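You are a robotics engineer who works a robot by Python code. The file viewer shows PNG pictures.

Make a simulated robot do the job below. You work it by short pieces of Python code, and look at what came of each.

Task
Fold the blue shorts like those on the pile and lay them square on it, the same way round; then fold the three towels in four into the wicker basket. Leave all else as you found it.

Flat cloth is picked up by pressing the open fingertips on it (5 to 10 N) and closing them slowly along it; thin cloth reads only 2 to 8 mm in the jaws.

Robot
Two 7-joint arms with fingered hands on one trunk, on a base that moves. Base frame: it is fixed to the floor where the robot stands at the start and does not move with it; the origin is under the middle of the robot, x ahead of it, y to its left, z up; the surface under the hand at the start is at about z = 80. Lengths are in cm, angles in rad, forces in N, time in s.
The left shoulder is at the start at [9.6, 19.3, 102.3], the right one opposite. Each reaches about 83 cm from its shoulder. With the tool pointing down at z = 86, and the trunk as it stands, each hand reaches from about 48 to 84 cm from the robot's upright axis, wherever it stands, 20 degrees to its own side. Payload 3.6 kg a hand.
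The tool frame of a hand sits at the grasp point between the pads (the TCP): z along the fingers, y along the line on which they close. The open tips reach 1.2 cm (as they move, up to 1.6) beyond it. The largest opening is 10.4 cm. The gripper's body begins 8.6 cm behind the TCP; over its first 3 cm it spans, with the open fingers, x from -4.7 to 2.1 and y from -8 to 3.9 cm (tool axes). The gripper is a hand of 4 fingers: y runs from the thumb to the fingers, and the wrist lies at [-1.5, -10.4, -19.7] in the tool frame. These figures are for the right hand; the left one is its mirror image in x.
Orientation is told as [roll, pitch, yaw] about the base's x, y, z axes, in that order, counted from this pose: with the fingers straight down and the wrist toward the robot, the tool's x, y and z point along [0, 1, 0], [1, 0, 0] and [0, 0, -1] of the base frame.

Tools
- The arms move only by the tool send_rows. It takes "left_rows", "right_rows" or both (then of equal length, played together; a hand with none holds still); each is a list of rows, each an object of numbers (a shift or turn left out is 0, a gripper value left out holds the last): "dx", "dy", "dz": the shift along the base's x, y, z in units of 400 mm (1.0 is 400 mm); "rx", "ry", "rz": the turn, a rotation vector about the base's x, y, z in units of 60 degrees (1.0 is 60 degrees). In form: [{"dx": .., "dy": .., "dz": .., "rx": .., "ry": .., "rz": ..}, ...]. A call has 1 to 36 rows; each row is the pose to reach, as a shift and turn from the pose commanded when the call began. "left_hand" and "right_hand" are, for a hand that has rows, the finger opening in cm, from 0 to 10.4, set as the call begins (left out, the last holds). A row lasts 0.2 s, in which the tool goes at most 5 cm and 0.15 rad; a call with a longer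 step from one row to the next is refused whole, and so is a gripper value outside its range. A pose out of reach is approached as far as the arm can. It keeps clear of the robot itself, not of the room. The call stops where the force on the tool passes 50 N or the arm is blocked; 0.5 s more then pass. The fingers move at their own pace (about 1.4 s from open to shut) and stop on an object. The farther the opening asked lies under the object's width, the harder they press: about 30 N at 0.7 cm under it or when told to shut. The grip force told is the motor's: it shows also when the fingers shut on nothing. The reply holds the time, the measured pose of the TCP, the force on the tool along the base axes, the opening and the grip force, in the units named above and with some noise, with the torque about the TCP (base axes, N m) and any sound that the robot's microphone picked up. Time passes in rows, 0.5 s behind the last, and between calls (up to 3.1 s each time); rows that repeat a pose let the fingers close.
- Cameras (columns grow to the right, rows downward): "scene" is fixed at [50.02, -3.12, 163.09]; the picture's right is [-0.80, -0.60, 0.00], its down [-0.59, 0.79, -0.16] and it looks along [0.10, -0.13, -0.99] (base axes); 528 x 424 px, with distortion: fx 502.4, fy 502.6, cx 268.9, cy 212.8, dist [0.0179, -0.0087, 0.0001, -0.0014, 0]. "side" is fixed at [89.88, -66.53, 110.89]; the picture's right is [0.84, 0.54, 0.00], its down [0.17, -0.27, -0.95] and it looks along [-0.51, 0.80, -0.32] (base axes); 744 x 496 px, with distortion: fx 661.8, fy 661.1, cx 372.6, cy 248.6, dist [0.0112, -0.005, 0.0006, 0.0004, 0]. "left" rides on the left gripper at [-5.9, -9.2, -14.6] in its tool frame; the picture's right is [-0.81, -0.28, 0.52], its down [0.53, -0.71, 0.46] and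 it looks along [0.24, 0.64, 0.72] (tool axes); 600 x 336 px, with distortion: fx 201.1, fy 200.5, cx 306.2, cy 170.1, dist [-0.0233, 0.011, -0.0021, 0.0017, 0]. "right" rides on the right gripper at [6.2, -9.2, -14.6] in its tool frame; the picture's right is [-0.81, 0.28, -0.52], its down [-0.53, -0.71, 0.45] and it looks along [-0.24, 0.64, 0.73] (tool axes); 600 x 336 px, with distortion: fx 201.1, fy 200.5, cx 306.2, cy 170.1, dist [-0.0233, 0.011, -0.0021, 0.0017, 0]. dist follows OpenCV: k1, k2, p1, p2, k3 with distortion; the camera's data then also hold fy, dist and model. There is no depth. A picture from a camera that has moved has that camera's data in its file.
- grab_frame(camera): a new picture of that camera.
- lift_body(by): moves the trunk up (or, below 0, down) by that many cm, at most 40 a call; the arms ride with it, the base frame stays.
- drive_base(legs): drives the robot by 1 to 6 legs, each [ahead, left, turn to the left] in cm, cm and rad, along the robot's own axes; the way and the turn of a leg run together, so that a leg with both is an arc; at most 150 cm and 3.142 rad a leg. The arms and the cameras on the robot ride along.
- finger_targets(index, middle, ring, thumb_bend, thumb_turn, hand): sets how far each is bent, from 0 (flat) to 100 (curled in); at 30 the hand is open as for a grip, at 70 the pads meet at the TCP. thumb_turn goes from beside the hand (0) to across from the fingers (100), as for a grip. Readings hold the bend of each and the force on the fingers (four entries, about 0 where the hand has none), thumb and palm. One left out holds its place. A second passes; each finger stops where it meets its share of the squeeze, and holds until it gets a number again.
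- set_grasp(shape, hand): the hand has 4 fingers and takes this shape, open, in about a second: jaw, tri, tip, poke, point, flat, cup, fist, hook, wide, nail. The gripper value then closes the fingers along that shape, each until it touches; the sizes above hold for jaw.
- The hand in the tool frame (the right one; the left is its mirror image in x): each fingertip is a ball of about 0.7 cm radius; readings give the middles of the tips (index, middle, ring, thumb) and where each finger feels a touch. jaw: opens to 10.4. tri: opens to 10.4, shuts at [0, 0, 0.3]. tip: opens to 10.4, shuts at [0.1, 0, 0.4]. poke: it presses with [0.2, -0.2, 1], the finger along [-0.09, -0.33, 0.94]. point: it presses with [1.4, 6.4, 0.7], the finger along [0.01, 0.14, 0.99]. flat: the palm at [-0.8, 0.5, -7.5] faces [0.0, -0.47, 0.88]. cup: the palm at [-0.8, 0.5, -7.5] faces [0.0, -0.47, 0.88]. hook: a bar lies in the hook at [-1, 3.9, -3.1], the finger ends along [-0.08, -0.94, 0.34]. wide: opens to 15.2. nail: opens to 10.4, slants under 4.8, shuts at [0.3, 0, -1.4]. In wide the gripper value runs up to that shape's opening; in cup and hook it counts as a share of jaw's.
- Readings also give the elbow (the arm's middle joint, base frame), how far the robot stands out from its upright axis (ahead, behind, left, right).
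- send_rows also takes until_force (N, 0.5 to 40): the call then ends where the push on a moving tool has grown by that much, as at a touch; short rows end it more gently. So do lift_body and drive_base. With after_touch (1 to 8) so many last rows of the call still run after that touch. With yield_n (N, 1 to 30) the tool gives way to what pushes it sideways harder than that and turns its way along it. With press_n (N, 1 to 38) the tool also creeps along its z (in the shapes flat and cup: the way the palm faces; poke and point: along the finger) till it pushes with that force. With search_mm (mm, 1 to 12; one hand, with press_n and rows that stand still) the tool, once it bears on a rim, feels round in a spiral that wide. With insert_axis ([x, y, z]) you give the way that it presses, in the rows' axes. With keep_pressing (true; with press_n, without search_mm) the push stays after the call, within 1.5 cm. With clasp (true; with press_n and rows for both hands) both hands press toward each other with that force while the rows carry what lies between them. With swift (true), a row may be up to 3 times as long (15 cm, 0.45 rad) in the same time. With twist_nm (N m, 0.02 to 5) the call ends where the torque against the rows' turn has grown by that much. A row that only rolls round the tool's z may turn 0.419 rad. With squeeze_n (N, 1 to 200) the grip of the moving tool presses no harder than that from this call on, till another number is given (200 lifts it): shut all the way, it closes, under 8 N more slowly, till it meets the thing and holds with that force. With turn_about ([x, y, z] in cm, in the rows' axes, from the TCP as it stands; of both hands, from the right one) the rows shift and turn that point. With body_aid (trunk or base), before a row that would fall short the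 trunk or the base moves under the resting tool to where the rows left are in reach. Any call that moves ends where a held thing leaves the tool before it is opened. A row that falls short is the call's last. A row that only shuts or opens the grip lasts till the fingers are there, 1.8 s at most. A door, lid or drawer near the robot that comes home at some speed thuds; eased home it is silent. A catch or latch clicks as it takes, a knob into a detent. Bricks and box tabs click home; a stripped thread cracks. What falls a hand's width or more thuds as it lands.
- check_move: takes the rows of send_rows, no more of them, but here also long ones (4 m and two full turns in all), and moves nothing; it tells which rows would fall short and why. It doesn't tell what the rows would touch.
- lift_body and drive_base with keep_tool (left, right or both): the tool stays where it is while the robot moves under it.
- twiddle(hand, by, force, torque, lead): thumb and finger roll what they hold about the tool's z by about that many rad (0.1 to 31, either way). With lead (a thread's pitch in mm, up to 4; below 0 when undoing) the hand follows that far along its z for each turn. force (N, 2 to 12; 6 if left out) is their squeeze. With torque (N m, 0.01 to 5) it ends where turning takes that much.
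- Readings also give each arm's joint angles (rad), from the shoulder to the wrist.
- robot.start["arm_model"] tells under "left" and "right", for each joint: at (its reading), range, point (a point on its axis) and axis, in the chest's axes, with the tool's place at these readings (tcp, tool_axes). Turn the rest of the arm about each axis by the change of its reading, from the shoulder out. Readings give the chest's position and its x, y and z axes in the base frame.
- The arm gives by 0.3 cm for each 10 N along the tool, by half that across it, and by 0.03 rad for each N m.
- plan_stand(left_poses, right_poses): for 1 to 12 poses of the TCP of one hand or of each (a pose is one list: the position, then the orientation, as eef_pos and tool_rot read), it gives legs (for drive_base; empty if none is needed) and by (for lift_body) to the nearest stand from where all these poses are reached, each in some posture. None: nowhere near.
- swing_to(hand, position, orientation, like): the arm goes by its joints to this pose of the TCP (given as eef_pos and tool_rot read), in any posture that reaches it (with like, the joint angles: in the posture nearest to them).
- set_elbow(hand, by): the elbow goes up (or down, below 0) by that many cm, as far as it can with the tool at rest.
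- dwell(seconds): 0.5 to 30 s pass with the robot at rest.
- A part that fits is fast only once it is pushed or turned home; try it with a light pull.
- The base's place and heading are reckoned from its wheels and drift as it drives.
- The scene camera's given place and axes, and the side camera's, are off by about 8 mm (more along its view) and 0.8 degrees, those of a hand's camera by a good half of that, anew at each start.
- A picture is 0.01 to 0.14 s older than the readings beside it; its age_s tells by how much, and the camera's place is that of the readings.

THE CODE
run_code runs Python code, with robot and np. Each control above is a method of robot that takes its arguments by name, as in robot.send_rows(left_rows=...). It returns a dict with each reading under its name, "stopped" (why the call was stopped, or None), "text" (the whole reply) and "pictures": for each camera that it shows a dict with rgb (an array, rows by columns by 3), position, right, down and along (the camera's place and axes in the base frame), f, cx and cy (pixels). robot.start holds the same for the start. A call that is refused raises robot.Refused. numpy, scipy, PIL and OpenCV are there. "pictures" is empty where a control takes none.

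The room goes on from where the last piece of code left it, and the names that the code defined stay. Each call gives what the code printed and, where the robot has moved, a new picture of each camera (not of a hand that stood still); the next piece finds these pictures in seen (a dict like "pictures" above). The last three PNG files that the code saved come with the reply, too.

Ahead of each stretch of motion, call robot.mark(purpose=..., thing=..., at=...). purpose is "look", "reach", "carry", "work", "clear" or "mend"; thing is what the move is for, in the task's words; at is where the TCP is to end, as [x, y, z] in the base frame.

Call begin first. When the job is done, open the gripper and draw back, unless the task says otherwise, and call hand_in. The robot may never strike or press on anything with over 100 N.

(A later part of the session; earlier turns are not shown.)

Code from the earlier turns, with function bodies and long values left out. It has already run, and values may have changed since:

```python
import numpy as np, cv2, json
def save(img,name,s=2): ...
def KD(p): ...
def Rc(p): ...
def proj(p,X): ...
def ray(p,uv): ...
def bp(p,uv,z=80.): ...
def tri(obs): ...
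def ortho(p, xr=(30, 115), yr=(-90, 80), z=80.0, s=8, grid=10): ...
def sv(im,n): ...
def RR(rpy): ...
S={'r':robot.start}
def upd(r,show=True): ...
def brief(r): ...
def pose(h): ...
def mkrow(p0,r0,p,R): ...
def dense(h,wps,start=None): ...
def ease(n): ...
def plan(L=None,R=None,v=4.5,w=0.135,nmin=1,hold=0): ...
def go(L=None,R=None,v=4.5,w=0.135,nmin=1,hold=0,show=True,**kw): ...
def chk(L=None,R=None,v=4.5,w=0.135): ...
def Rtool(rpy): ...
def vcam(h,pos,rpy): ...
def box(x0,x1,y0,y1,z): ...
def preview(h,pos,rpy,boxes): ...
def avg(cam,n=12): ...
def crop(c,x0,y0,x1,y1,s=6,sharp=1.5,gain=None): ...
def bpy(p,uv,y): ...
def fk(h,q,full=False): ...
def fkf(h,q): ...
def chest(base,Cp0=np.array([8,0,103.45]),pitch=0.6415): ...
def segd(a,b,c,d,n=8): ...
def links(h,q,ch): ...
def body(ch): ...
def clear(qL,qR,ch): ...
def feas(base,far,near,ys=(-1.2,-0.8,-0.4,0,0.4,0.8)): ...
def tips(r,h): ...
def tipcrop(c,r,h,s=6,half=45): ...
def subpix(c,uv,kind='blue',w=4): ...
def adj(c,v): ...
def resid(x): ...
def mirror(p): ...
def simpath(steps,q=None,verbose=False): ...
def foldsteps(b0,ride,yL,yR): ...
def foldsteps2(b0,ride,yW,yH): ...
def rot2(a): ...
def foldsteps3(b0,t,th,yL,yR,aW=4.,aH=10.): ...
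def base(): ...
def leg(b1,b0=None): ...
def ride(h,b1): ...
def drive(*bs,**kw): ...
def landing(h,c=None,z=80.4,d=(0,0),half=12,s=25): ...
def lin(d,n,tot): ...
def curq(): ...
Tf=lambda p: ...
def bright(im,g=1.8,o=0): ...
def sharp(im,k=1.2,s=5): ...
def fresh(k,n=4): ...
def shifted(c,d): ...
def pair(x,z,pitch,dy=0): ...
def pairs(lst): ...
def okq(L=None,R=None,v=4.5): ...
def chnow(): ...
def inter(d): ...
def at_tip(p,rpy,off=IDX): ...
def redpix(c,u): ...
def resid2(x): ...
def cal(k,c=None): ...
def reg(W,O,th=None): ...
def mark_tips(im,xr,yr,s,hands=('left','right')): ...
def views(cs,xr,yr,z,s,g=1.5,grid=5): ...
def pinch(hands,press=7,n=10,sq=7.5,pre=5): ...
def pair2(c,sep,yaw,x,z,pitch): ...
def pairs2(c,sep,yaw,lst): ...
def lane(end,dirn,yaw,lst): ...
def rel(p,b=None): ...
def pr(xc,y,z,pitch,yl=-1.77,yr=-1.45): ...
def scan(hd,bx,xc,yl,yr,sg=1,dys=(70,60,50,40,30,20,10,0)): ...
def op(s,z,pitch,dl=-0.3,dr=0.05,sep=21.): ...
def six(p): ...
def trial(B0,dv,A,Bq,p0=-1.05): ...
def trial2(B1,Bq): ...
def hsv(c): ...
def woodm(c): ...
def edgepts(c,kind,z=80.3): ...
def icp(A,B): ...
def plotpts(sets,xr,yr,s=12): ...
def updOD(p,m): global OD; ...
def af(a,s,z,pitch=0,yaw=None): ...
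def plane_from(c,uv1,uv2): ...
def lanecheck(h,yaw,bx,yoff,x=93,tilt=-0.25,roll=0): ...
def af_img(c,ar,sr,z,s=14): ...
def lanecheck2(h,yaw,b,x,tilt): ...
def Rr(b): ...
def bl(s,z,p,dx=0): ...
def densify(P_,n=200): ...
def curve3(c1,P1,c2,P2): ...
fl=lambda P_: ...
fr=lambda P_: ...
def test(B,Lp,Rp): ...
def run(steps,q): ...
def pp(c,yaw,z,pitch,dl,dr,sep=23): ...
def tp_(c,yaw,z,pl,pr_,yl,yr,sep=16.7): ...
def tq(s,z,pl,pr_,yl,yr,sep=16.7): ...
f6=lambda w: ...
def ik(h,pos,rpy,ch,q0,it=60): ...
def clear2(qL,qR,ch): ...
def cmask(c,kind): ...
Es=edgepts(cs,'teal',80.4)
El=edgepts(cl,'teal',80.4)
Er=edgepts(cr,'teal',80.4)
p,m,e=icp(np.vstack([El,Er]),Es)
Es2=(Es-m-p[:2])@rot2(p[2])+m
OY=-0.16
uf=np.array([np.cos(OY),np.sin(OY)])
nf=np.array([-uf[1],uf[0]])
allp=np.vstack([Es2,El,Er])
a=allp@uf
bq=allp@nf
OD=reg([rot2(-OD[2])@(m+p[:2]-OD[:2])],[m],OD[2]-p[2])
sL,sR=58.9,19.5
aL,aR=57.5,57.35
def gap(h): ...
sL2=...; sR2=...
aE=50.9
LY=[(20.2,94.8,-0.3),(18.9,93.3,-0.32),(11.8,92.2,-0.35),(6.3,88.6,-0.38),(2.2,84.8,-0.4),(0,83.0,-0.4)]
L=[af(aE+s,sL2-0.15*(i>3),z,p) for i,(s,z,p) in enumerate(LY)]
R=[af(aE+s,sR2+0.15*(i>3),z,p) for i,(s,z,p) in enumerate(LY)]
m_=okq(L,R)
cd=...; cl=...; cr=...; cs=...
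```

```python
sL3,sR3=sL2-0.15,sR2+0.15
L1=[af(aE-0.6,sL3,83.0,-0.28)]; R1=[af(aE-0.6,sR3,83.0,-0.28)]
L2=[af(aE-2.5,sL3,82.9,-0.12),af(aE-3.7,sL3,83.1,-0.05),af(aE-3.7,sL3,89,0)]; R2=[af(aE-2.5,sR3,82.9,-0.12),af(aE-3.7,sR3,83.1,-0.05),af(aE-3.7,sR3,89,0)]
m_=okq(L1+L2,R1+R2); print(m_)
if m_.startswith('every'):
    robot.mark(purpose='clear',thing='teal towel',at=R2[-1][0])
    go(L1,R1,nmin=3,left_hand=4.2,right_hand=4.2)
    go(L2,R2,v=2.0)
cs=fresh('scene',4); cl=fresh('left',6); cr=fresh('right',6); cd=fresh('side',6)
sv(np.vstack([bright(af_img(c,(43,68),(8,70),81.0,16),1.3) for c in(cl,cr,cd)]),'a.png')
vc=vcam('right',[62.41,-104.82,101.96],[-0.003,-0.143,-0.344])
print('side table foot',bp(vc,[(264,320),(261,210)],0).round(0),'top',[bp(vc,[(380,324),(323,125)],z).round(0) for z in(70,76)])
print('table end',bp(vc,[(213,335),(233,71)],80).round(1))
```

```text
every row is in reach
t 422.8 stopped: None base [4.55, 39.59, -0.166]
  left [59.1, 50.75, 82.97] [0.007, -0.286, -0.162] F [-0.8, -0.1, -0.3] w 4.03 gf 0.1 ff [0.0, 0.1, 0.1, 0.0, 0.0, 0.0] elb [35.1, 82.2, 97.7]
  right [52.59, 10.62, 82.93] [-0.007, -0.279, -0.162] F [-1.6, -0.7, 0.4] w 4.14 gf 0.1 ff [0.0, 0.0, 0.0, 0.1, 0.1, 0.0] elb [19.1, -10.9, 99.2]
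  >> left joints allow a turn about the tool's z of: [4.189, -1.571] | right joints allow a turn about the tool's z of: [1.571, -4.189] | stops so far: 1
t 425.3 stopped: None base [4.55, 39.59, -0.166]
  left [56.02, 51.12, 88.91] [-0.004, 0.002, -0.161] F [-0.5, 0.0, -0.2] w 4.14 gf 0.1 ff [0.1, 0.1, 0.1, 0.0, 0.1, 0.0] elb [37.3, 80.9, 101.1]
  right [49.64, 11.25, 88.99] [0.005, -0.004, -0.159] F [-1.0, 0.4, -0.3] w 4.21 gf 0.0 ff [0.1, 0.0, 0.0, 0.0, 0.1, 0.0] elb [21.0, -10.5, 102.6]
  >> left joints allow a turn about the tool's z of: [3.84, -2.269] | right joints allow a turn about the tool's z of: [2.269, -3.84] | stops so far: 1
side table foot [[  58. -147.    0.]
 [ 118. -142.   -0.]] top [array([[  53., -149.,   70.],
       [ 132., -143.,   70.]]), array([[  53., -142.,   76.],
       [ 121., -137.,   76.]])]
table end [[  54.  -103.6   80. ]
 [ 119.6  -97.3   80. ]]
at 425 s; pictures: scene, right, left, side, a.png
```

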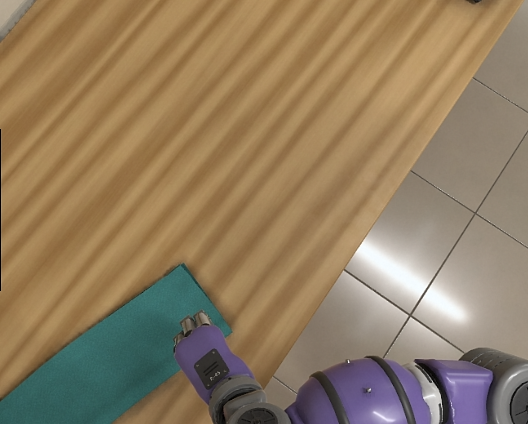

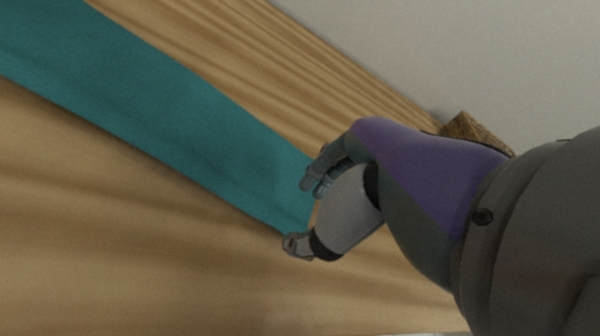

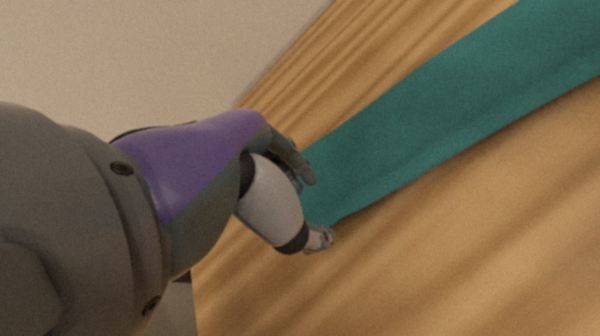

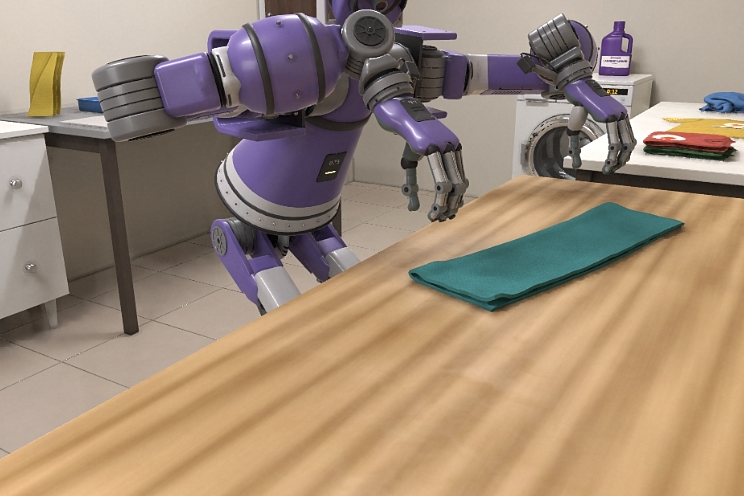

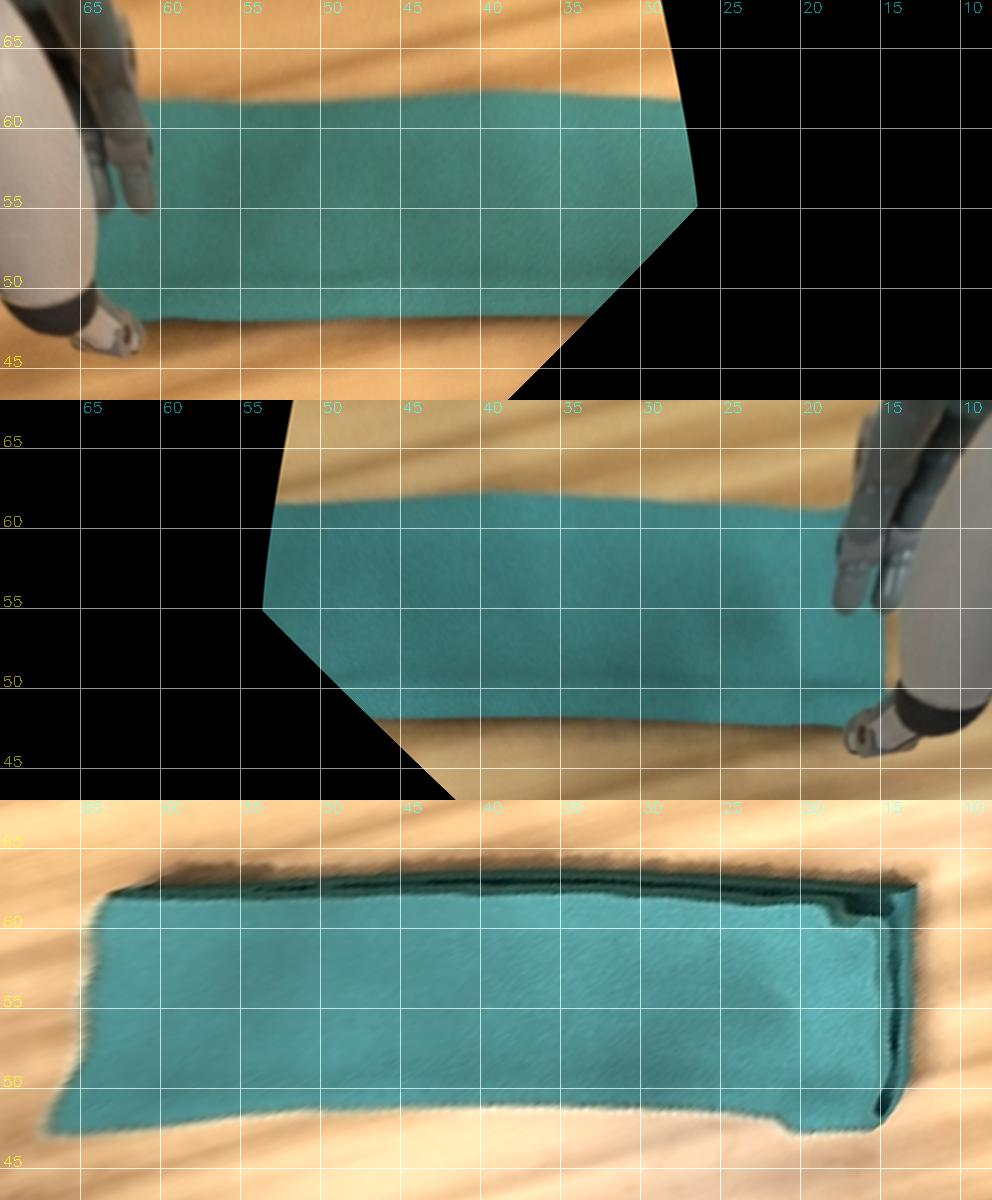

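```python
q0=curq()
def Rr2(b): return np.r_[rel([47,-23,104],b),0,-0.15,b[2]+0.1]
for Bb in[(-67.5,17,-0.45),(-67.5,14,-0.35),(-67.5,20,-0.55)]:
    st=[(Bb,np.r_[rel([57,0,85],Bb),0,0,Bb[2]-1.57],Rr2(Bb)),(Bb,np.r_[rel([57,0,108],Bb),0,0,Bb[2]-1.57],Rr2(Bb))]
    for y,z,p in((-9,118,-0.6),(-8,108,-0.45),(3,101,-0.35),(15,93,-0.3),(28,88.5,-0.2),(33.5,86.8,-0.05)):
        st.append((Bb,np.r_[-1,y,z,0,p,-1.57],Rr2(Bb)))
    qq={'left':ik('left',rel([57,10,90],Bb),[0,0,Bb[2]-0.8],chest(Bb),q0['left'])[0],'right':q0['right']}
    run(st,qq); print()
```

```text
[-67.5  17.   -0.4] [-16.  -8.  85.] [0. 0.] [19.7 11.1] [[-19.0, 28.0, 98.0], [-68.0, -35.0, 107.0]] [ 2.   0.5 -1.2  1.4  1.8 -1.3 -0.7] [ 2.5  1.2 -1.1  2.2  1.5 -1.6  0.9]
[-67.5  17.   -0.4] [-16.  -8. 108.] [0. 0.] [17.4 11.1] [[-22.0, 22.0, 112.0], [-68.0, -35.0, 107.0]] [ 2.5  0.3 -1.1  1.   1.9 -1.7 -0.7] [ 2.5  1.2 -1.1  2.2  1.5 -1.6  0.9]
[-67.5  17.   -0.4] [ -1.  -9. 118.] [0.1 0. ] [26.5 11.1] [[-24.0, 20.0, 116.0], [-68.0, -35.0, 107.0]] [ 2.6  0.2 -0.9  0.2  2.  -1.4 -0.9] [ 2.5  1.2 -1.1  2.2  1.5 -1.6  0.9]
[-67.5  17.   -0.4] [ -1.  -8. 108.] [0. 0.] [26.5 11.1] [[-20.0, 26.0, 108.0], [-68.0, -35.0, 107.0]] [ 2.4  0.4 -1.   0.7  1.9 -1.3 -0.7] [ 2.5  1.2 -1.1  2.2  1.5 -1.6  0.9]
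[-67.5  17.   -0.4] [ -1.   3. 101.] [0. 0.] [26.5 11.1] [[-20.0, 36.0, 103.0], [-68.0, -35.0, 107.0]] [ 2.2  0.7 -1.   1.1  1.9 -1.3 -0.7] [ 2.5  1.2 -1.1  2.2  1.5 -1.6  0.9]
[-67.5  17.   -0.4] [-1. 15. 93.] [0. 0.] [26.5 11.1] [[-23.0, 45.0, 99.0], [-68.0, -35.0, 107.0]] [ 2.   1.  -0.9  1.3  2.  -1.3 -0.9] [ 2.5  1.2 -1.1  2.2  1.5 -1.6  0.9]
[-67.5  17.   -0.4] [-1. 28. 88.] [0. 0.] [26.5 11.1] [[-27.0, 50.0, 99.0], [-68.0, -35.0, 107.0]] [ 1.8  1.2 -0.9  1.2  2.1 -1.5 -1.1] [ 2.5  1.2 -1.1  2.2  1.5 -1.6  0.9]
[-67.5  17.   -0.4] [-1. 34. 87.] [0. 0.] [26.5 11.1] [[-27.0, 51.0, 100.0], [-68.0, -35.0, 107.0]] [ 1.9  1.2 -0.9  1.2  2.  -1.6 -1.2] [ 2.5  1.2 -1.1  2.2  1.5 -1.6  0.9]

[-67.5  14.   -0.4] [-14.  -6.  85.] [0. 0.] [19.7 11.1] [[-21.0, 29.0, 98.0], [-63.0, -38.0, 107.0]] [ 2.   0.5 -1.2  1.4  1.8 -1.3 -0.7] [ 2.5  1.2 -1.1  2.2  1.5 -1.6  0.9]
[-67.5  14.   -0.4] [-14.  -6. 108.] [0. 0.] [17.4 11.1] [[-22.0, 24.0, 112.0], [-63.0, -38.0, 107.0]] [ 2.5  0.3 -1.1  1.   1.9 -1.7 -0.7] [ 2.5  1.2 -1.1  2.2  1.5 -1.6  0.9]
[-67.5  14.   -0.4] [ -1.  -9. 118.] [0.8 0. ] [26.5 11. ] [[-25.0, 20.0, 116.0], [-63.0, -38.0, 107.0]] [ 2.6  0.1 -0.9  0.2  2.  -1.4 -1. ] [ 2.5  1.2 -1.1  2.2  1.5 -1.6  0.9]
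[-67.5  14.   -0.4] [ -1.  -8. 108.] [0. 0.] [26.3 11.1] [[-22.0, 24.0, 109.0], [-63.0, -38.0, 107.0]] [ 2.4  0.3 -1.   0.6  1.9 -1.3 -0.8] [ 2.5  1.2 -1.1  2.2  1.5 -1.6  0.9]
[-67.5  14.   -0.4] [ -1.   3. 101.] [0. 0.] [26.5 11.1] [[-21.0, 34.0, 103.0], [-63.0, -38.0, 107.0]] [ 2.2  0.6 -1.   1.   2.  -1.3 -0.8] [ 2.5  1.2 -1.1  2.2  1.5 -1.6  0.9]
[-67.5  14.   -0.4] [-1. 15. 93.] [0. 0.] [26.5 11.1] [[-24.0, 43.0, 99.0], [-63.0, -38.0, 107.0]] [ 2.   0.9 -0.9  1.2  2.  -1.4 -0.9] [ 2.5  1.2 -1.1  2.2  1.5 -1.6  0.9]
[-67.5  14.   -0.4] [-1. 28. 88.] [0. 0.] [26.5 11.1] [[-27.0, 48.0, 99.0], [-63.0, -38.0, 107.0]] [ 1.9  1.1 -0.9  1.1  2.1 -1.5 -1.2] [ 2.5  1.2 -1.1  2.2  1.5 -1.6  0.9]
[-67.5  14.   -0.4] [-1. 34. 87.] [0. 0.] [26.5 11.1] [[-28.0, 48.0, 100.0], [-63.0, -38.0, 107.0]] [ 1.9  1.1 -1.   1.   2.  -1.6 -1.2] [ 2.5  1.2 -1.1  2.2  1.5 -1.6  0.9]

[-67.5  20.   -0.6] [-19. -10.  85.] [0. 0.] [19.7 11.1] [[-19.0, 26.0, 98.0], [-74.0, -32.0, 107.0]] [ 2.   0.5 -1.2  1.4  1.8 -1.3 -0.7] [ 2.5  1.2 -1.1  2.2  1.5 -1.6  0.9]
[-67.5  20.   -0.6] [-19. -10. 108.] [0. 0.] [17.4 11.1] [[-21.0, 21.0, 112.0], [-74.0, -32.0, 107.0]] [ 2.5  0.3 -1.1  1.   1.9 -1.7 -0.7] [ 2.5  1.2 -1.1  2.2  1.5 -1.6  0.9]
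[-67.5  20.   -0.6] [ -1.  -9. 118.] [0. 0.] [26.5 11.1] [[-21.0, 23.0, 114.0], [-74.0, -32.0, 107.0]] [ 2.5  0.3 -0.9  0.4  1.9 -1.3 -0.8] [ 2.5  1.2 -1.1  2.2  1.5 -1.6  0.9]
[-67.5  20.   -0.6] [ -1.  -8. 108.] [0. 0.] [26.5 11.1] [[-19.0, 27.0, 107.0], [-74.0, -32.0, 107.0]] [ 2.3  0.5 -1.   0.8  1.9 -1.2 -0.7] [ 2.5  1.2 -1.1  2.2  1.5 -1.6  0.9]
[-67.5  20.   -0.6] [ -1.   3. 101.] [0. 0.] [26.5 11.1] [[-18.0, 37.0, 103.0], [-74.0, -32.0, 107.0]] [ 2.2  0.8 -1.   1.2  1.9 -1.3 -0.6] [ 2.5  1.2 -1.1  2.2  1.5 -1.6  0.9]
[-67.5  20.   -0.6] [-1. 15. 93.] [0. 0.] [26.5 11.1] [[-22.0, 47.0, 99.0], [-74.0, -32.0, 107.0]] [ 1.9  1.1 -0.9  1.4  2.1 -1.3 -0.8] [ 2.5  1.2 -1.1  2.2  1.5 -1.6  0.9]
[-67.5  20.   -0.6] [-1. 28. 88.] [0. 0.] [26.5 11.1] [[-26.0, 52.0, 100.0], [-74.0, -32.0, 107.0]] [ 1.8  1.4 -0.9  1.3  2.2 -1.4 -1.1] [ 2.5  1.2 -1.1  2.2  1.5 -1.6  0.9]
[-67.5  20.   -0.6] [-1. 34. 87.] [0. 0.] [26.5 11.1] [[-27.0, 53.0, 101.0], [-74.0, -32.0, 107.0]] [ 1.8  1.4 -0.9  1.3  2.1 -1.5 -1.1] [ 2.5  1.2 -1.1  2.2  1.5 -1.6  0.9]
at 425 s; pictures: none, as the robot has not moved
```

```python
YW=OY-np.pi/2; hd=base()[2]
L=[af(50.5,51,90.5,0,OY-0.7),af(54.2,40.5,87.5,0,YW+0.1),af(54.6,39.2,83.0,0,YW)]
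R=[(rel([48,-22,97]),[0,0,hd+0.15]),(rel([48,-24,106]),[0,-0.15,hd+0.45])]
m_=okq(L,R); print(m_)
if m_.startswith('every'):
    robot.mark(purpose='reach',thing='teal towel',at=L[-1][0])
    go(L,R,left_hand=5.6)
    robot.mark(purpose='carry',thing='teal towel',at=af(54.6,39.2,108)[0])
    pinch(['left'],pre=4,n=10)
    print(gap('left'))
    L=[af(54.6,39.2,90,0,YW),af(54.6,39.2,100,0,YW),af(55.5,39.8,108.5,-0.15,YW+0.05)]
    m_=okq(L,v=3); print(m_)
    if gap('left')>1.55 and m_.startswith('every'): go(L,v=3,squeeze_n=24,left_hand=0)
    print(gap('left'))
cl=fresh('left',3); cr=fresh('right',3); cd=fresh('side',3)
sv(np.vstack([crop(cl,0,0,600,336,1.6,gain=(0,1.3)),crop(cr,0,0,600,336,1.6,gain=(0,1.3))]),'a.png')
sv(crop(cd,440,20,744,280,3.5,gain=(0,1.3)),'b.png')
```

```text
every row is in reach
t 428.5 stopped: None base [4.55, 39.59, -0.166]
  left [60.22, 29.95, 83.03] [-0.003, 0.002, -1.73] F [-0.9, 0.2, 0.3] w 5.47 gf 0.1 ff [0.0, 0.0, 0.0, 0.1, 0.1, 0.0] elb [47.2, 63.1, 96.4]
  right [47.9, 7.96, 105.98] [0.0, -0.145, 0.283] F [-0.4, -0.4, 0.0] w 4.21 gf 0.1 ff [0.1, 0.0, 0.0, 0.1, 0.1, 0.1] elb [17.6, -11.2, 106.2]
  >> left joints allow a turn about the tool's z of: [1.222, -3.665] | right joints allow a turn about the tool's z of: [1.396, -2.094] | stops so far: 1
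pressed [('left', [60.22, 29.97, 81.98], [-0.6, 0.1, 1.2])]
t 432.9 stopped: None base [4.55, 39.59, -0.166]
  left [60.15, 29.95, 81.78] [0.0, 0.0, -1.728] F [-0.7, -0.2, 7.8] w 0.0 gf 7.5 ff [0.0, 0.0, 0.0, 0.0, 0.1, 0.0] elb [47.0, 63.2, 95.6]
  right [47.84, 7.97, 105.99] [0.0, -0.145, 0.283] F [-0.5, -0.4, -0.3] w 4.21 gf 0.1 ff [0.0, 0.0, 0.0, 0.0, 0.0, 0.1] elb [17.6, -11.2, 106.2]
  >> left joints allow a turn about the tool's z of: [1.222, -3.665] | stops so far: 1
2.22
every row is in reach
t 435.6 stopped: None base [4.55, 39.59, -0.166]
  left [61.18, 30.54, 108.14] [0.005, -0.14, -1.686] F [-0.6, 0.1, -0.6] w 0.0 gf 23.9 ff [0.2, 0.0, 0.0, 0.0, 0.1, 0.1] elb [47.3, 59.8, 109.2]
  right [47.88, 7.97, 105.98] [0.0, -0.145, 0.283] F [-0.4, -0.3, -0.3] w 4.21 gf 0.2 ff [0.0, 0.0, 0.1, 0.1, 0.1, 0.1] elb [17.4, -11.2, 106.5]
  >> left joints allow a turn about the tool's z of: [0.524, -2.967] | stops so far: 1
1.87
at 436 s; pictures: scene, right, left, side, a.png, b.png
```

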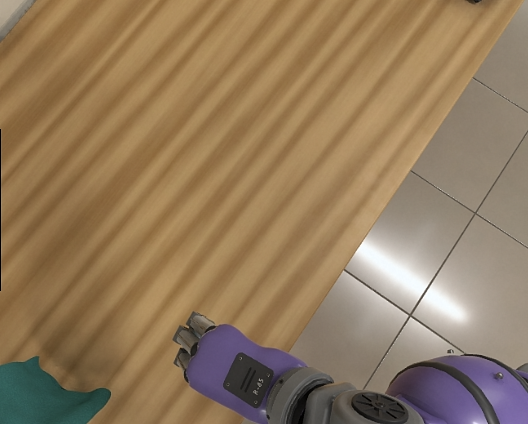

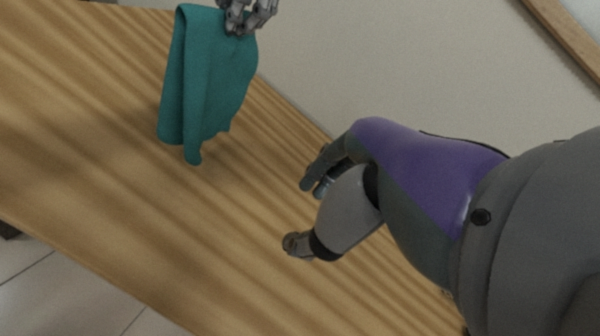

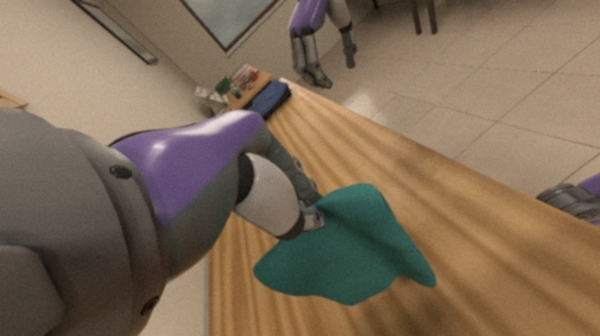

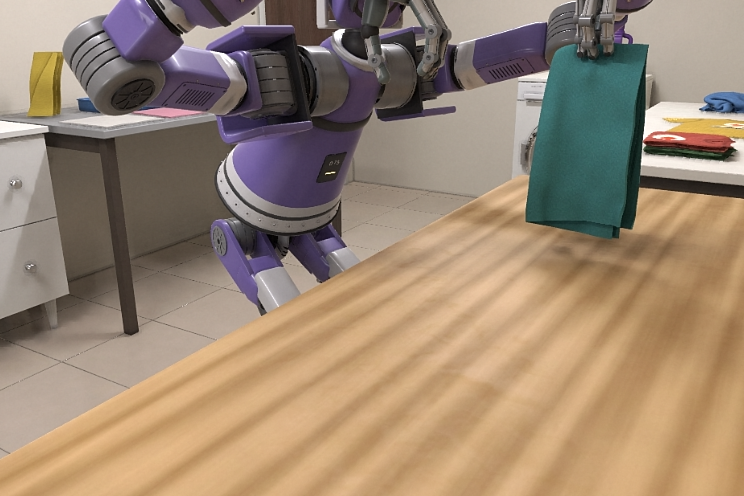

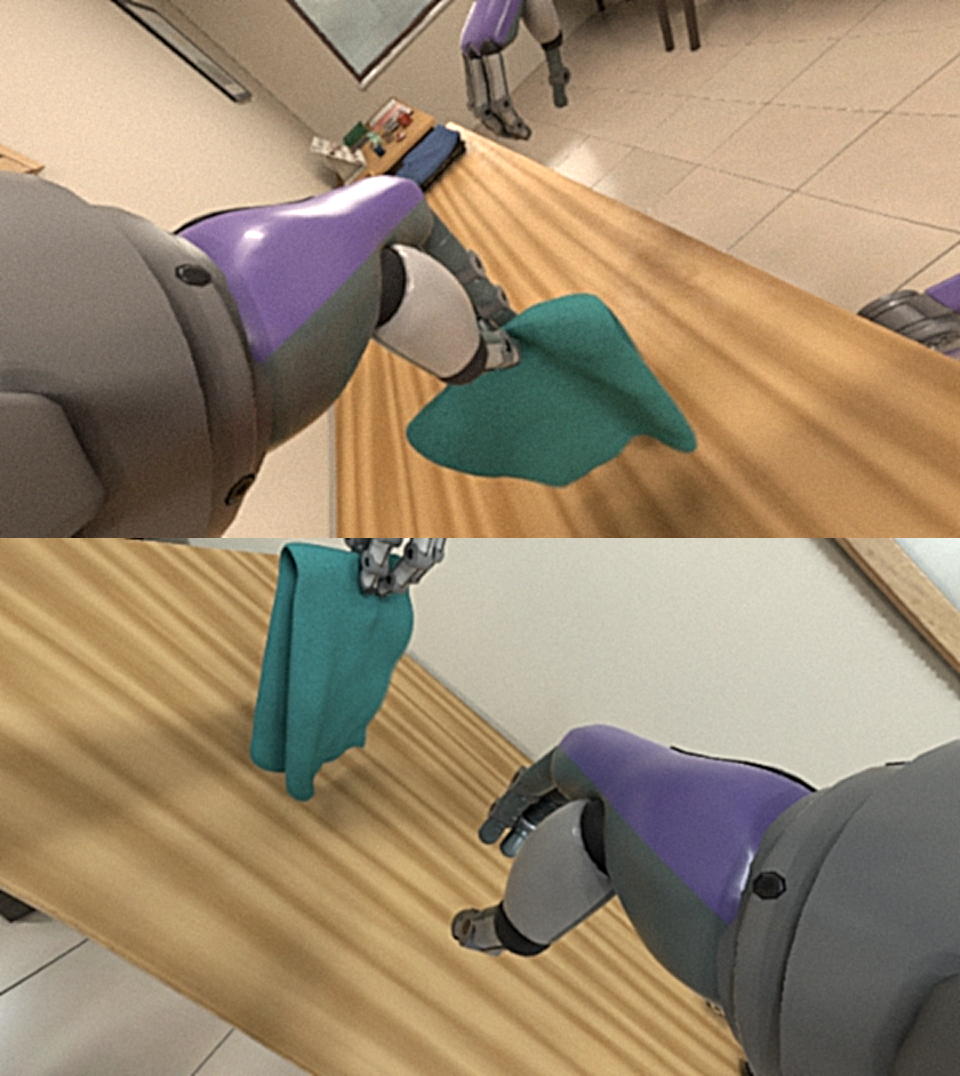

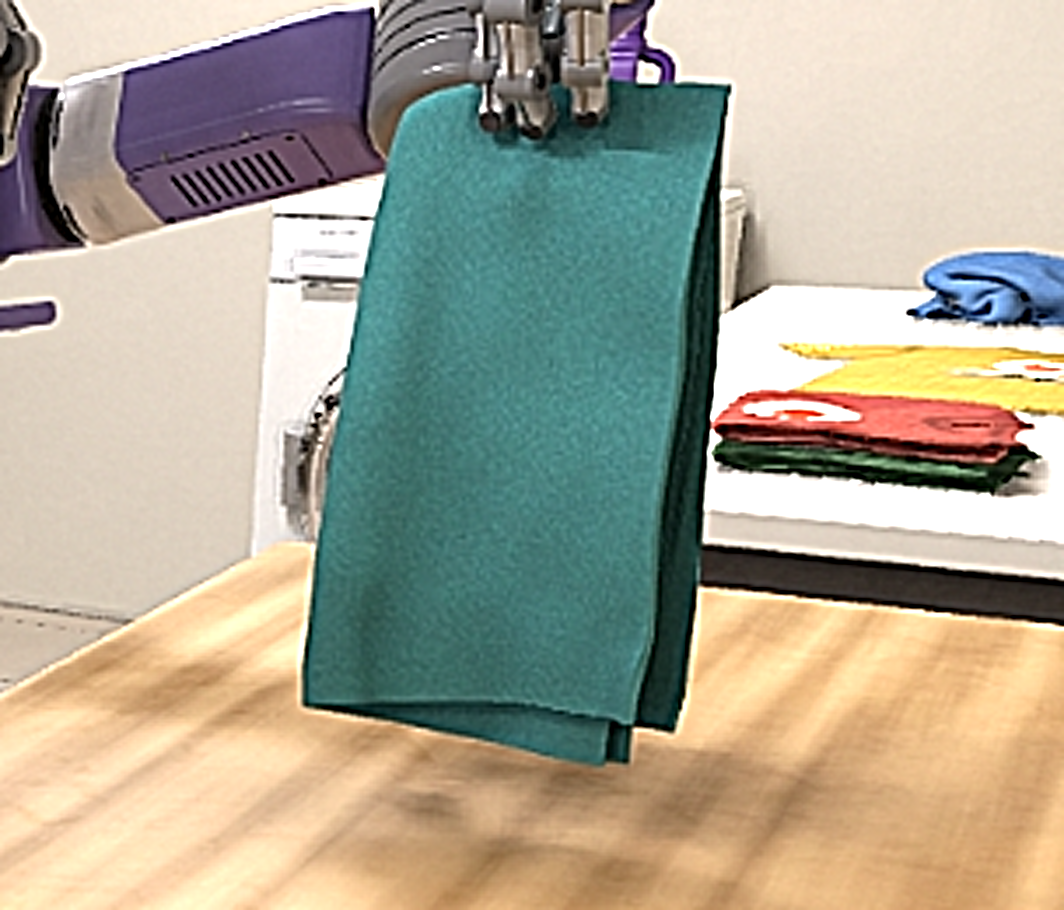

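```python
hd=base()[2]
L=[(rel([70,11,117.8]),[0,-0.6,hd-1.02])]
m_=okq(L,v=3); print(m_)
b=[31.8,-78.4,-0.43]
if m_.startswith('every'):
    robot.mark(purpose='carry',thing='teal towel',at=rel([70,11,117.8],b))
    go(L,v=3)
    cd=fresh('side',3); sv(crop(cd,500,0,744,260,3.5,gain=(0,1.3)),'c.png')
    print(gap('left'))
    drive(b)
    print(gap('left'))
    cl=fresh('left',4); cr=fresh('right',6)
    sv(np.vstack([crop(cl,0,0,600,336,1.8,gain=(0,1.2)),crop(cr,0,0,600,336,1.8,gain=(0,1.3))]),'a.png')
    sv(np.hstack([views([cr],(78,125),(-110,-40),90,11,1.3),views([cr],(78,125),(-110,-40),84,11,1.3)]),'b.png')
```

```text
every row is in reach
t 440.7 stopped: None base [4.55, 39.59, -0.166]
  left [75.43, 38.89, 117.74] [-0.004, -0.604, -1.187] F [-0.9, -0.4, -0.8] w 0.0 gf 24.3 ff [0.0, 0.0, 0.0, 0.0, 0.1, 0.0] elb [46.5, 62.5, 111.1]
  right [47.9, 7.98, 105.97] [0.0, -0.145, 0.283] F [-0.6, -0.5, 0.1] w 4.21 gf 0.0 ff [0.1, 0.1, 0.0, 0.1, 0.0, 0.1] elb [17.4, -11.2, 106.5]
  >> left joints allow a turn about the tool's z of: [0.175, -2.094] | stops so far: 1
1.93
t 450.8 stopped: None base [31.35, -80.32, -0.414]
  left [100.03, -98.46, 117.75] [-0.002, -0.602, -1.433] F [-0.6, 0.0, -0.6] w 0.0 gf 24.0 ff [0.1, 0.0, 0.0, 0.0, 0.1, 0.1] elb [77.7, -68.4, 111.1]
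  right [65.83, -121.73, 105.95] [0.0, -0.145, 0.035] F [-1.1, -0.1, -0.3] w 4.21 gf 0.0 ff [0.0, 0.0, 0.0, 0.1, 0.0, 0.0] elb [31.6, -132.8, 106.5]
  >> stops so far: 1
1.93
at 451 s; pictures: scene, right, left, side, c.png, a.png, b.png
```

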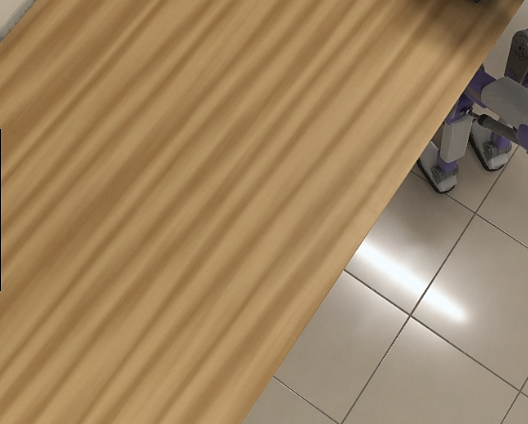

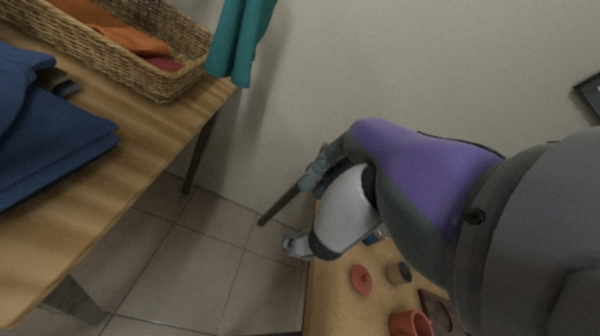

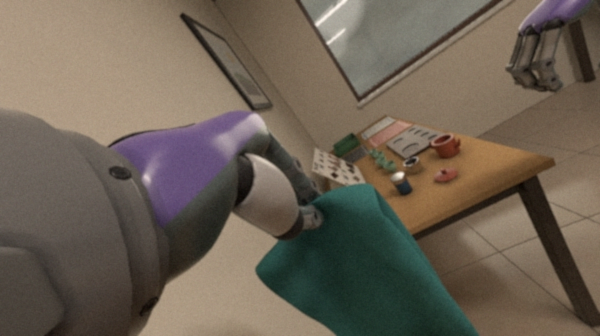

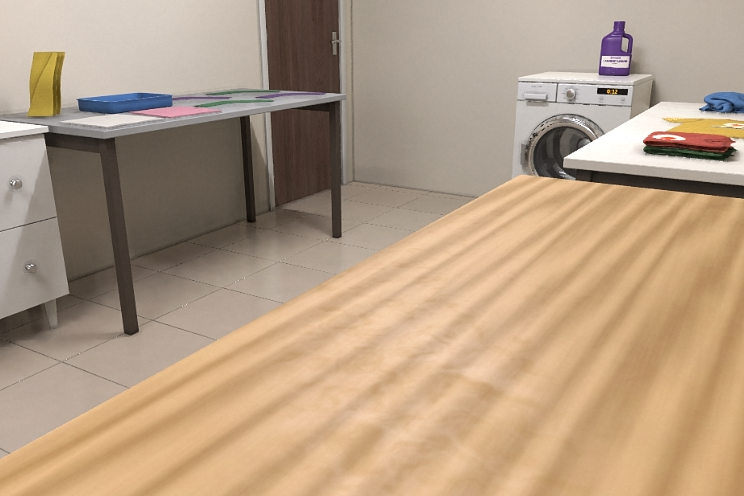

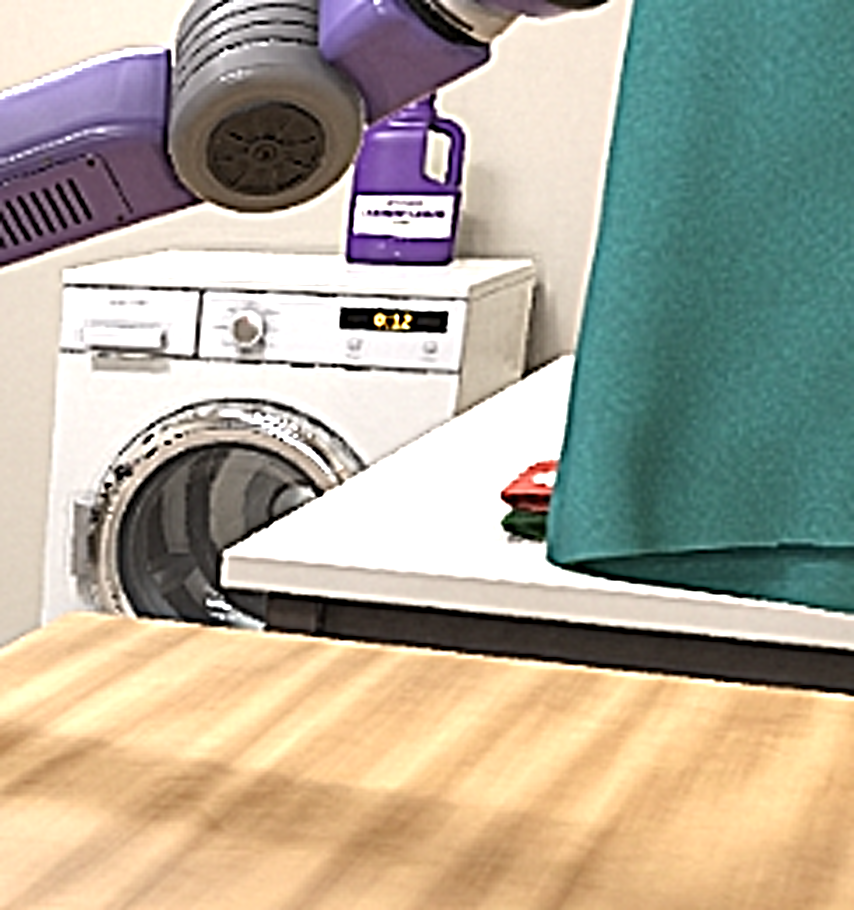

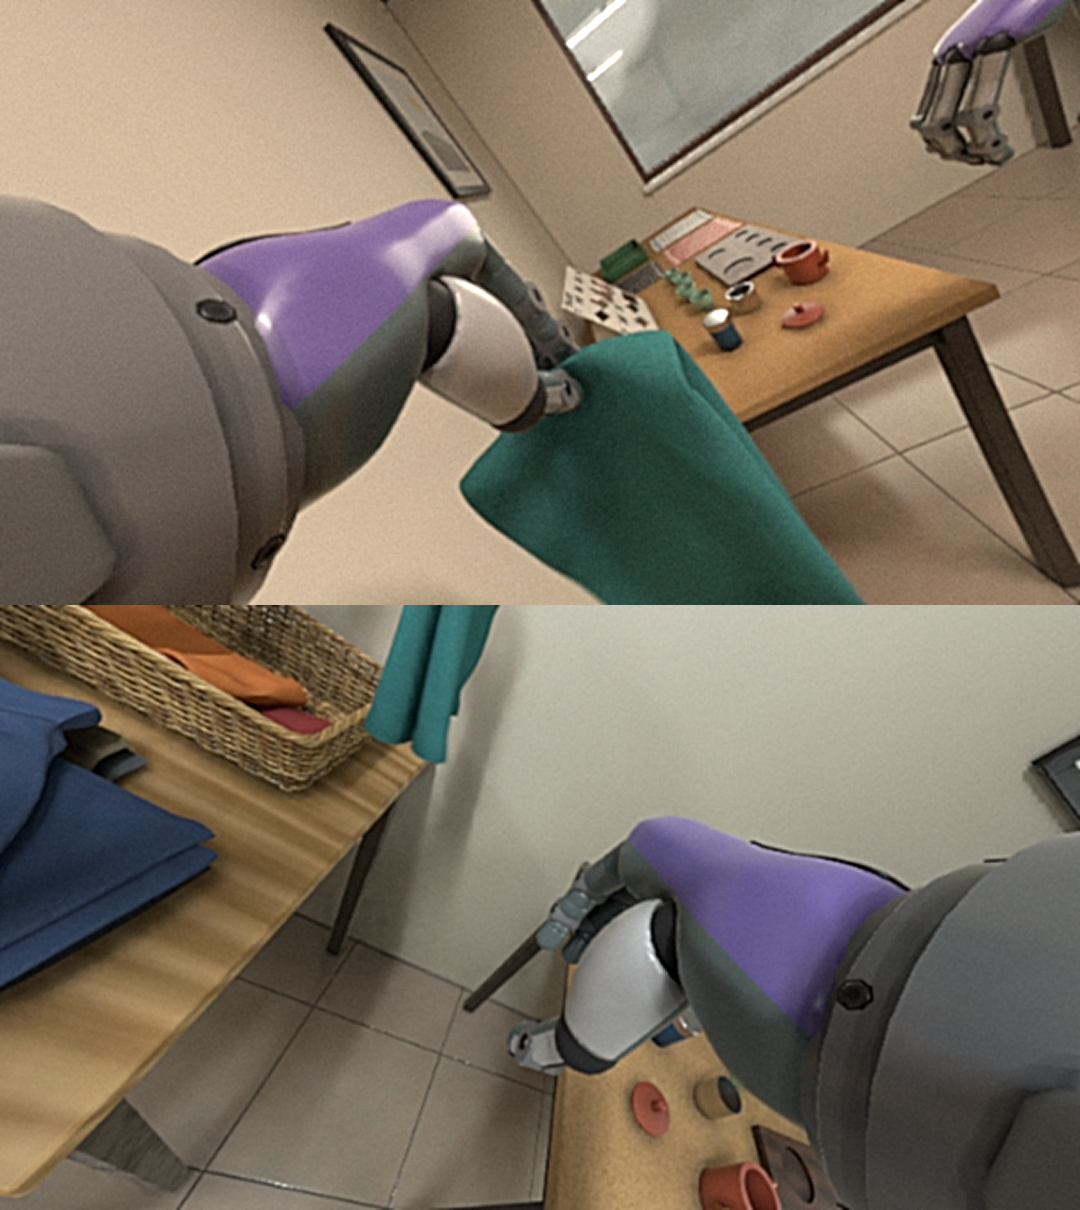

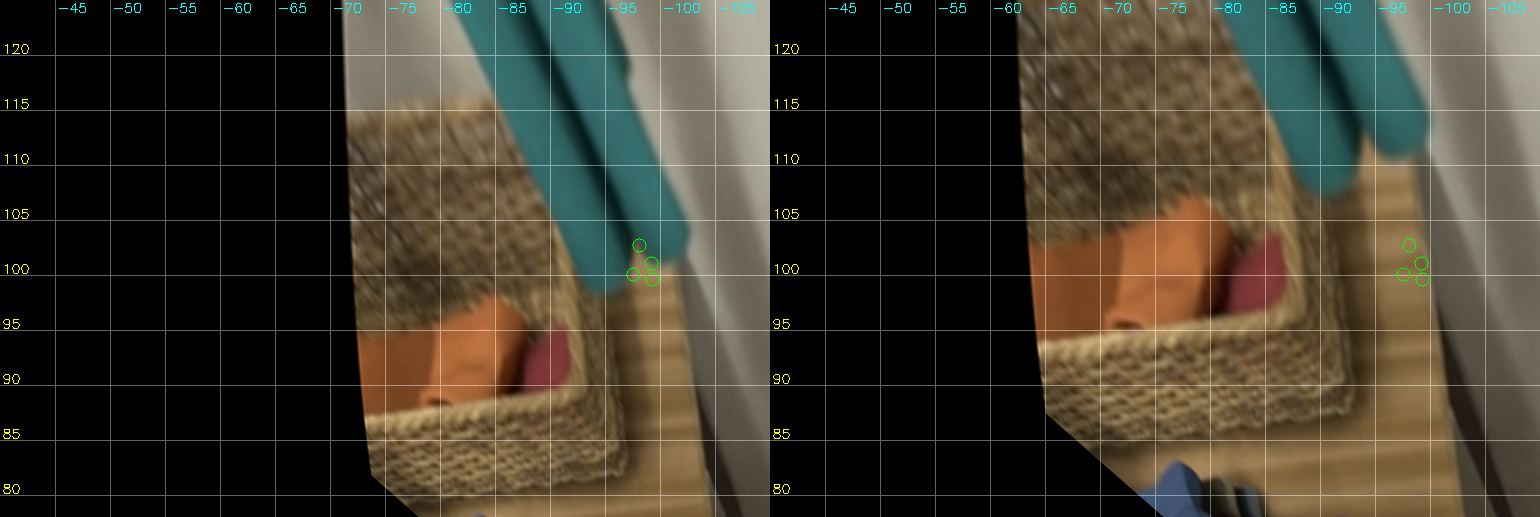

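```python
import inspect
print(pose('left'),pose('right'),base(),gap('left'))
for c in ('scene','side','right','left'):
    fresh(c,1)
print(seen.keys())
```

```text
(array([100.03, -98.46, 117.75]), array([-0.002, -0.602, -1.433])) (array([  65.83, -121.73,  105.95]), array([ 0.   , -0.145,  0.035])) [ 31.35  -80.32   -0.414] 1.93
dict_keys(['scene', 'right', 'left', 'side'])
at 453 s; pictures: none, as the robot has not moved
```

```python
cs={k:fresh(k,3) for k in ('scene','side','right','left')}
sv(np.hstack([crop(cs['right'],0,0,600,336,2,0.8)]),'a.png')
sv(np.hstack([crop(cs['left'],0,0,600,336,2,0.8)]),'b.png')
sv(crop(cs['scene'],0,0,528,424,2,0.8),'c.png')
```

```text
at 453 s; pictures: a.png, b.png, c.png
```

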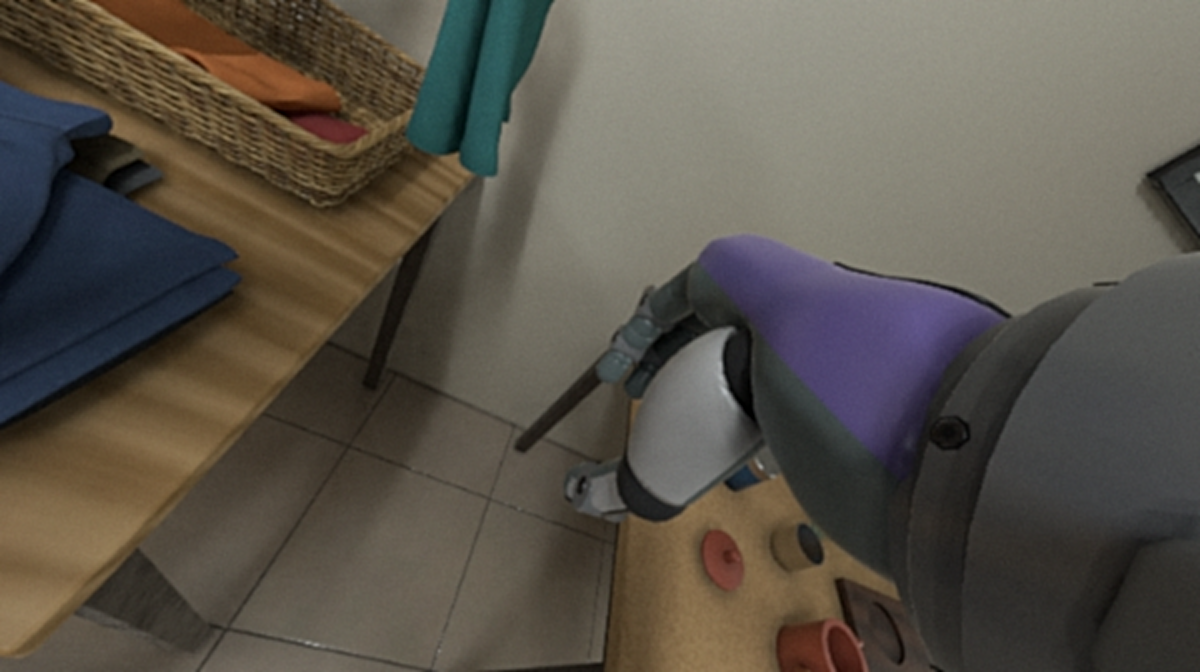

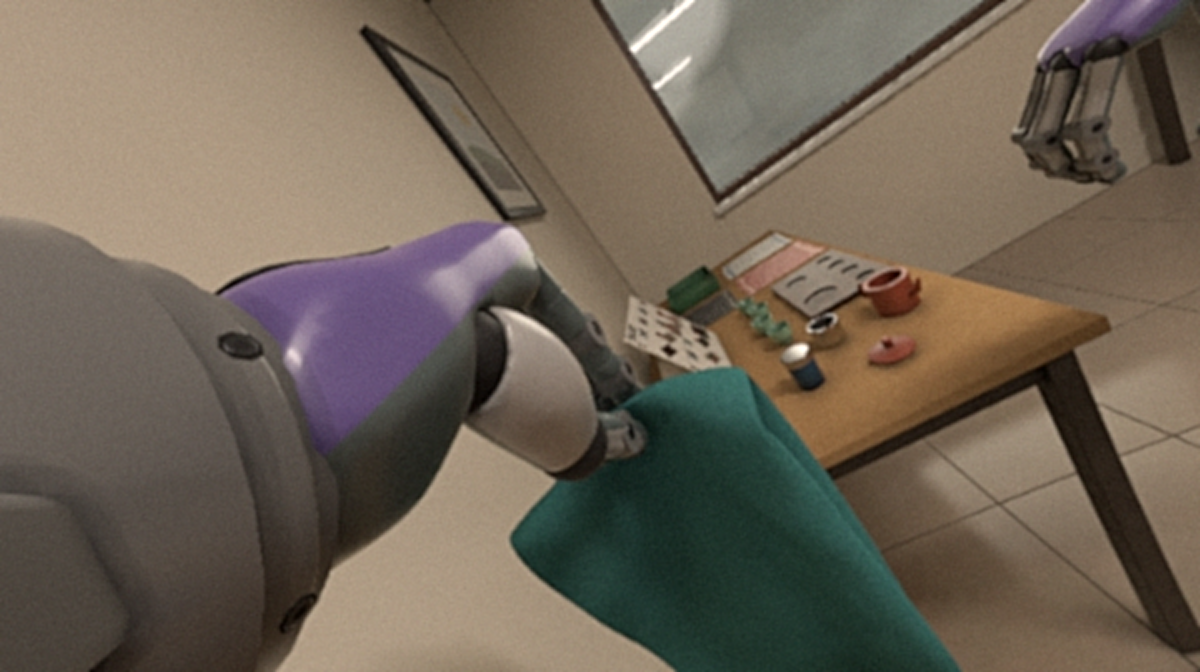

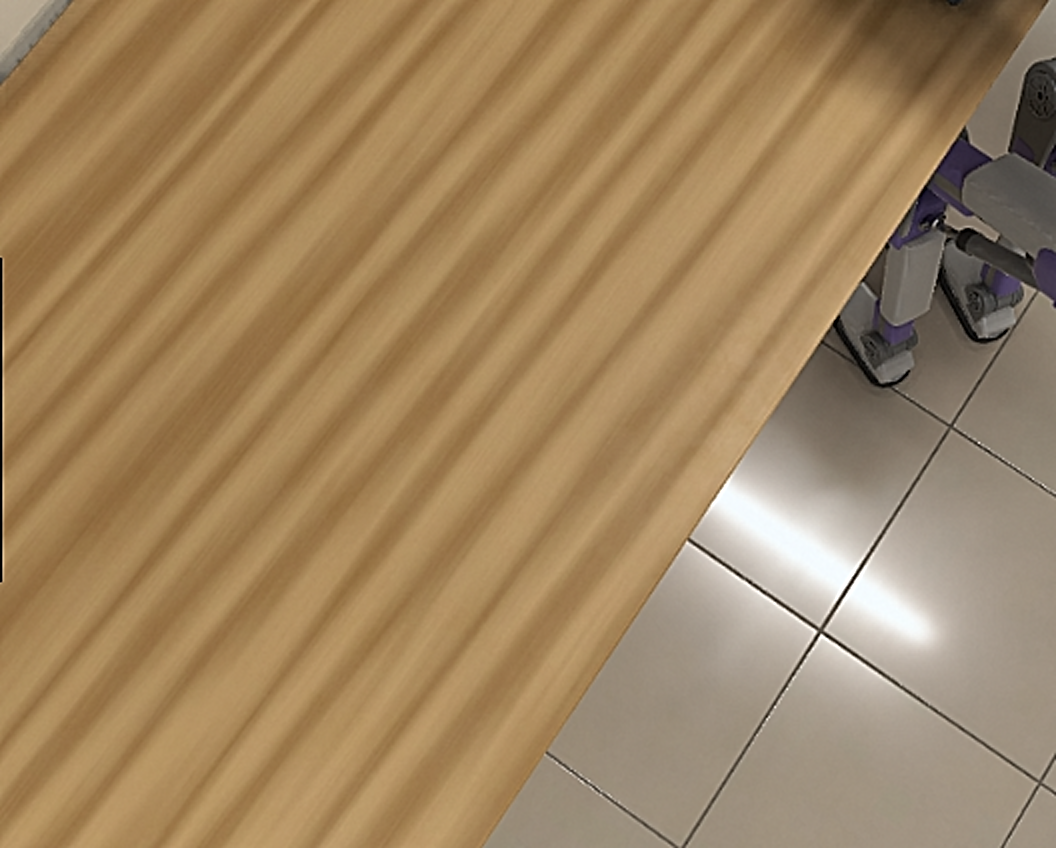

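```python
O=np.array([101.2,-91.4]); u=np.array([-0.125,0.992]); nn=np.array([0.992,0.125])
def P(s,z,pit,l=0,yaw=-1.45): return ([*(O+u*s+nn*l),z],[0,pit,yaw])
LP=[P(-7.5,110,-0.48,-1),P(-3,106,-0.4,-0.3),P(3,101,-0.35),P(9,96,-0.3),P(15,93,-0.3),P(22,91,-0.25),P(28.5,88.8,-0.2),P(33.5,87.2,-0.05)]
print(okq(LP,None,2.5))
print(len(plan(LP,None,2.5)['left_rows']))
print(LP[-1])
print({k:v for k,v in S['r'].items() if 'elbow' in k or 'chest' in k})
```

```text
every row is in reach
28
([np.float64(97.0125), np.float64(-58.168000000000006), 87.2], [0, -0.05, -1.45])
{'left_elbow': [77.7, -68.4, 111.1], 'right_elbow': [31.6, -132.8, 106.5], 'chest position': [38.62, -83.57, 103.12], 'chest axes': [[0.7321, -0.3211, -0.6008], [0.4018, 0.9157, 0.0002], [0.5502, -0.2415, 0.7994]]}
at 453 s; pictures: scene, side
```

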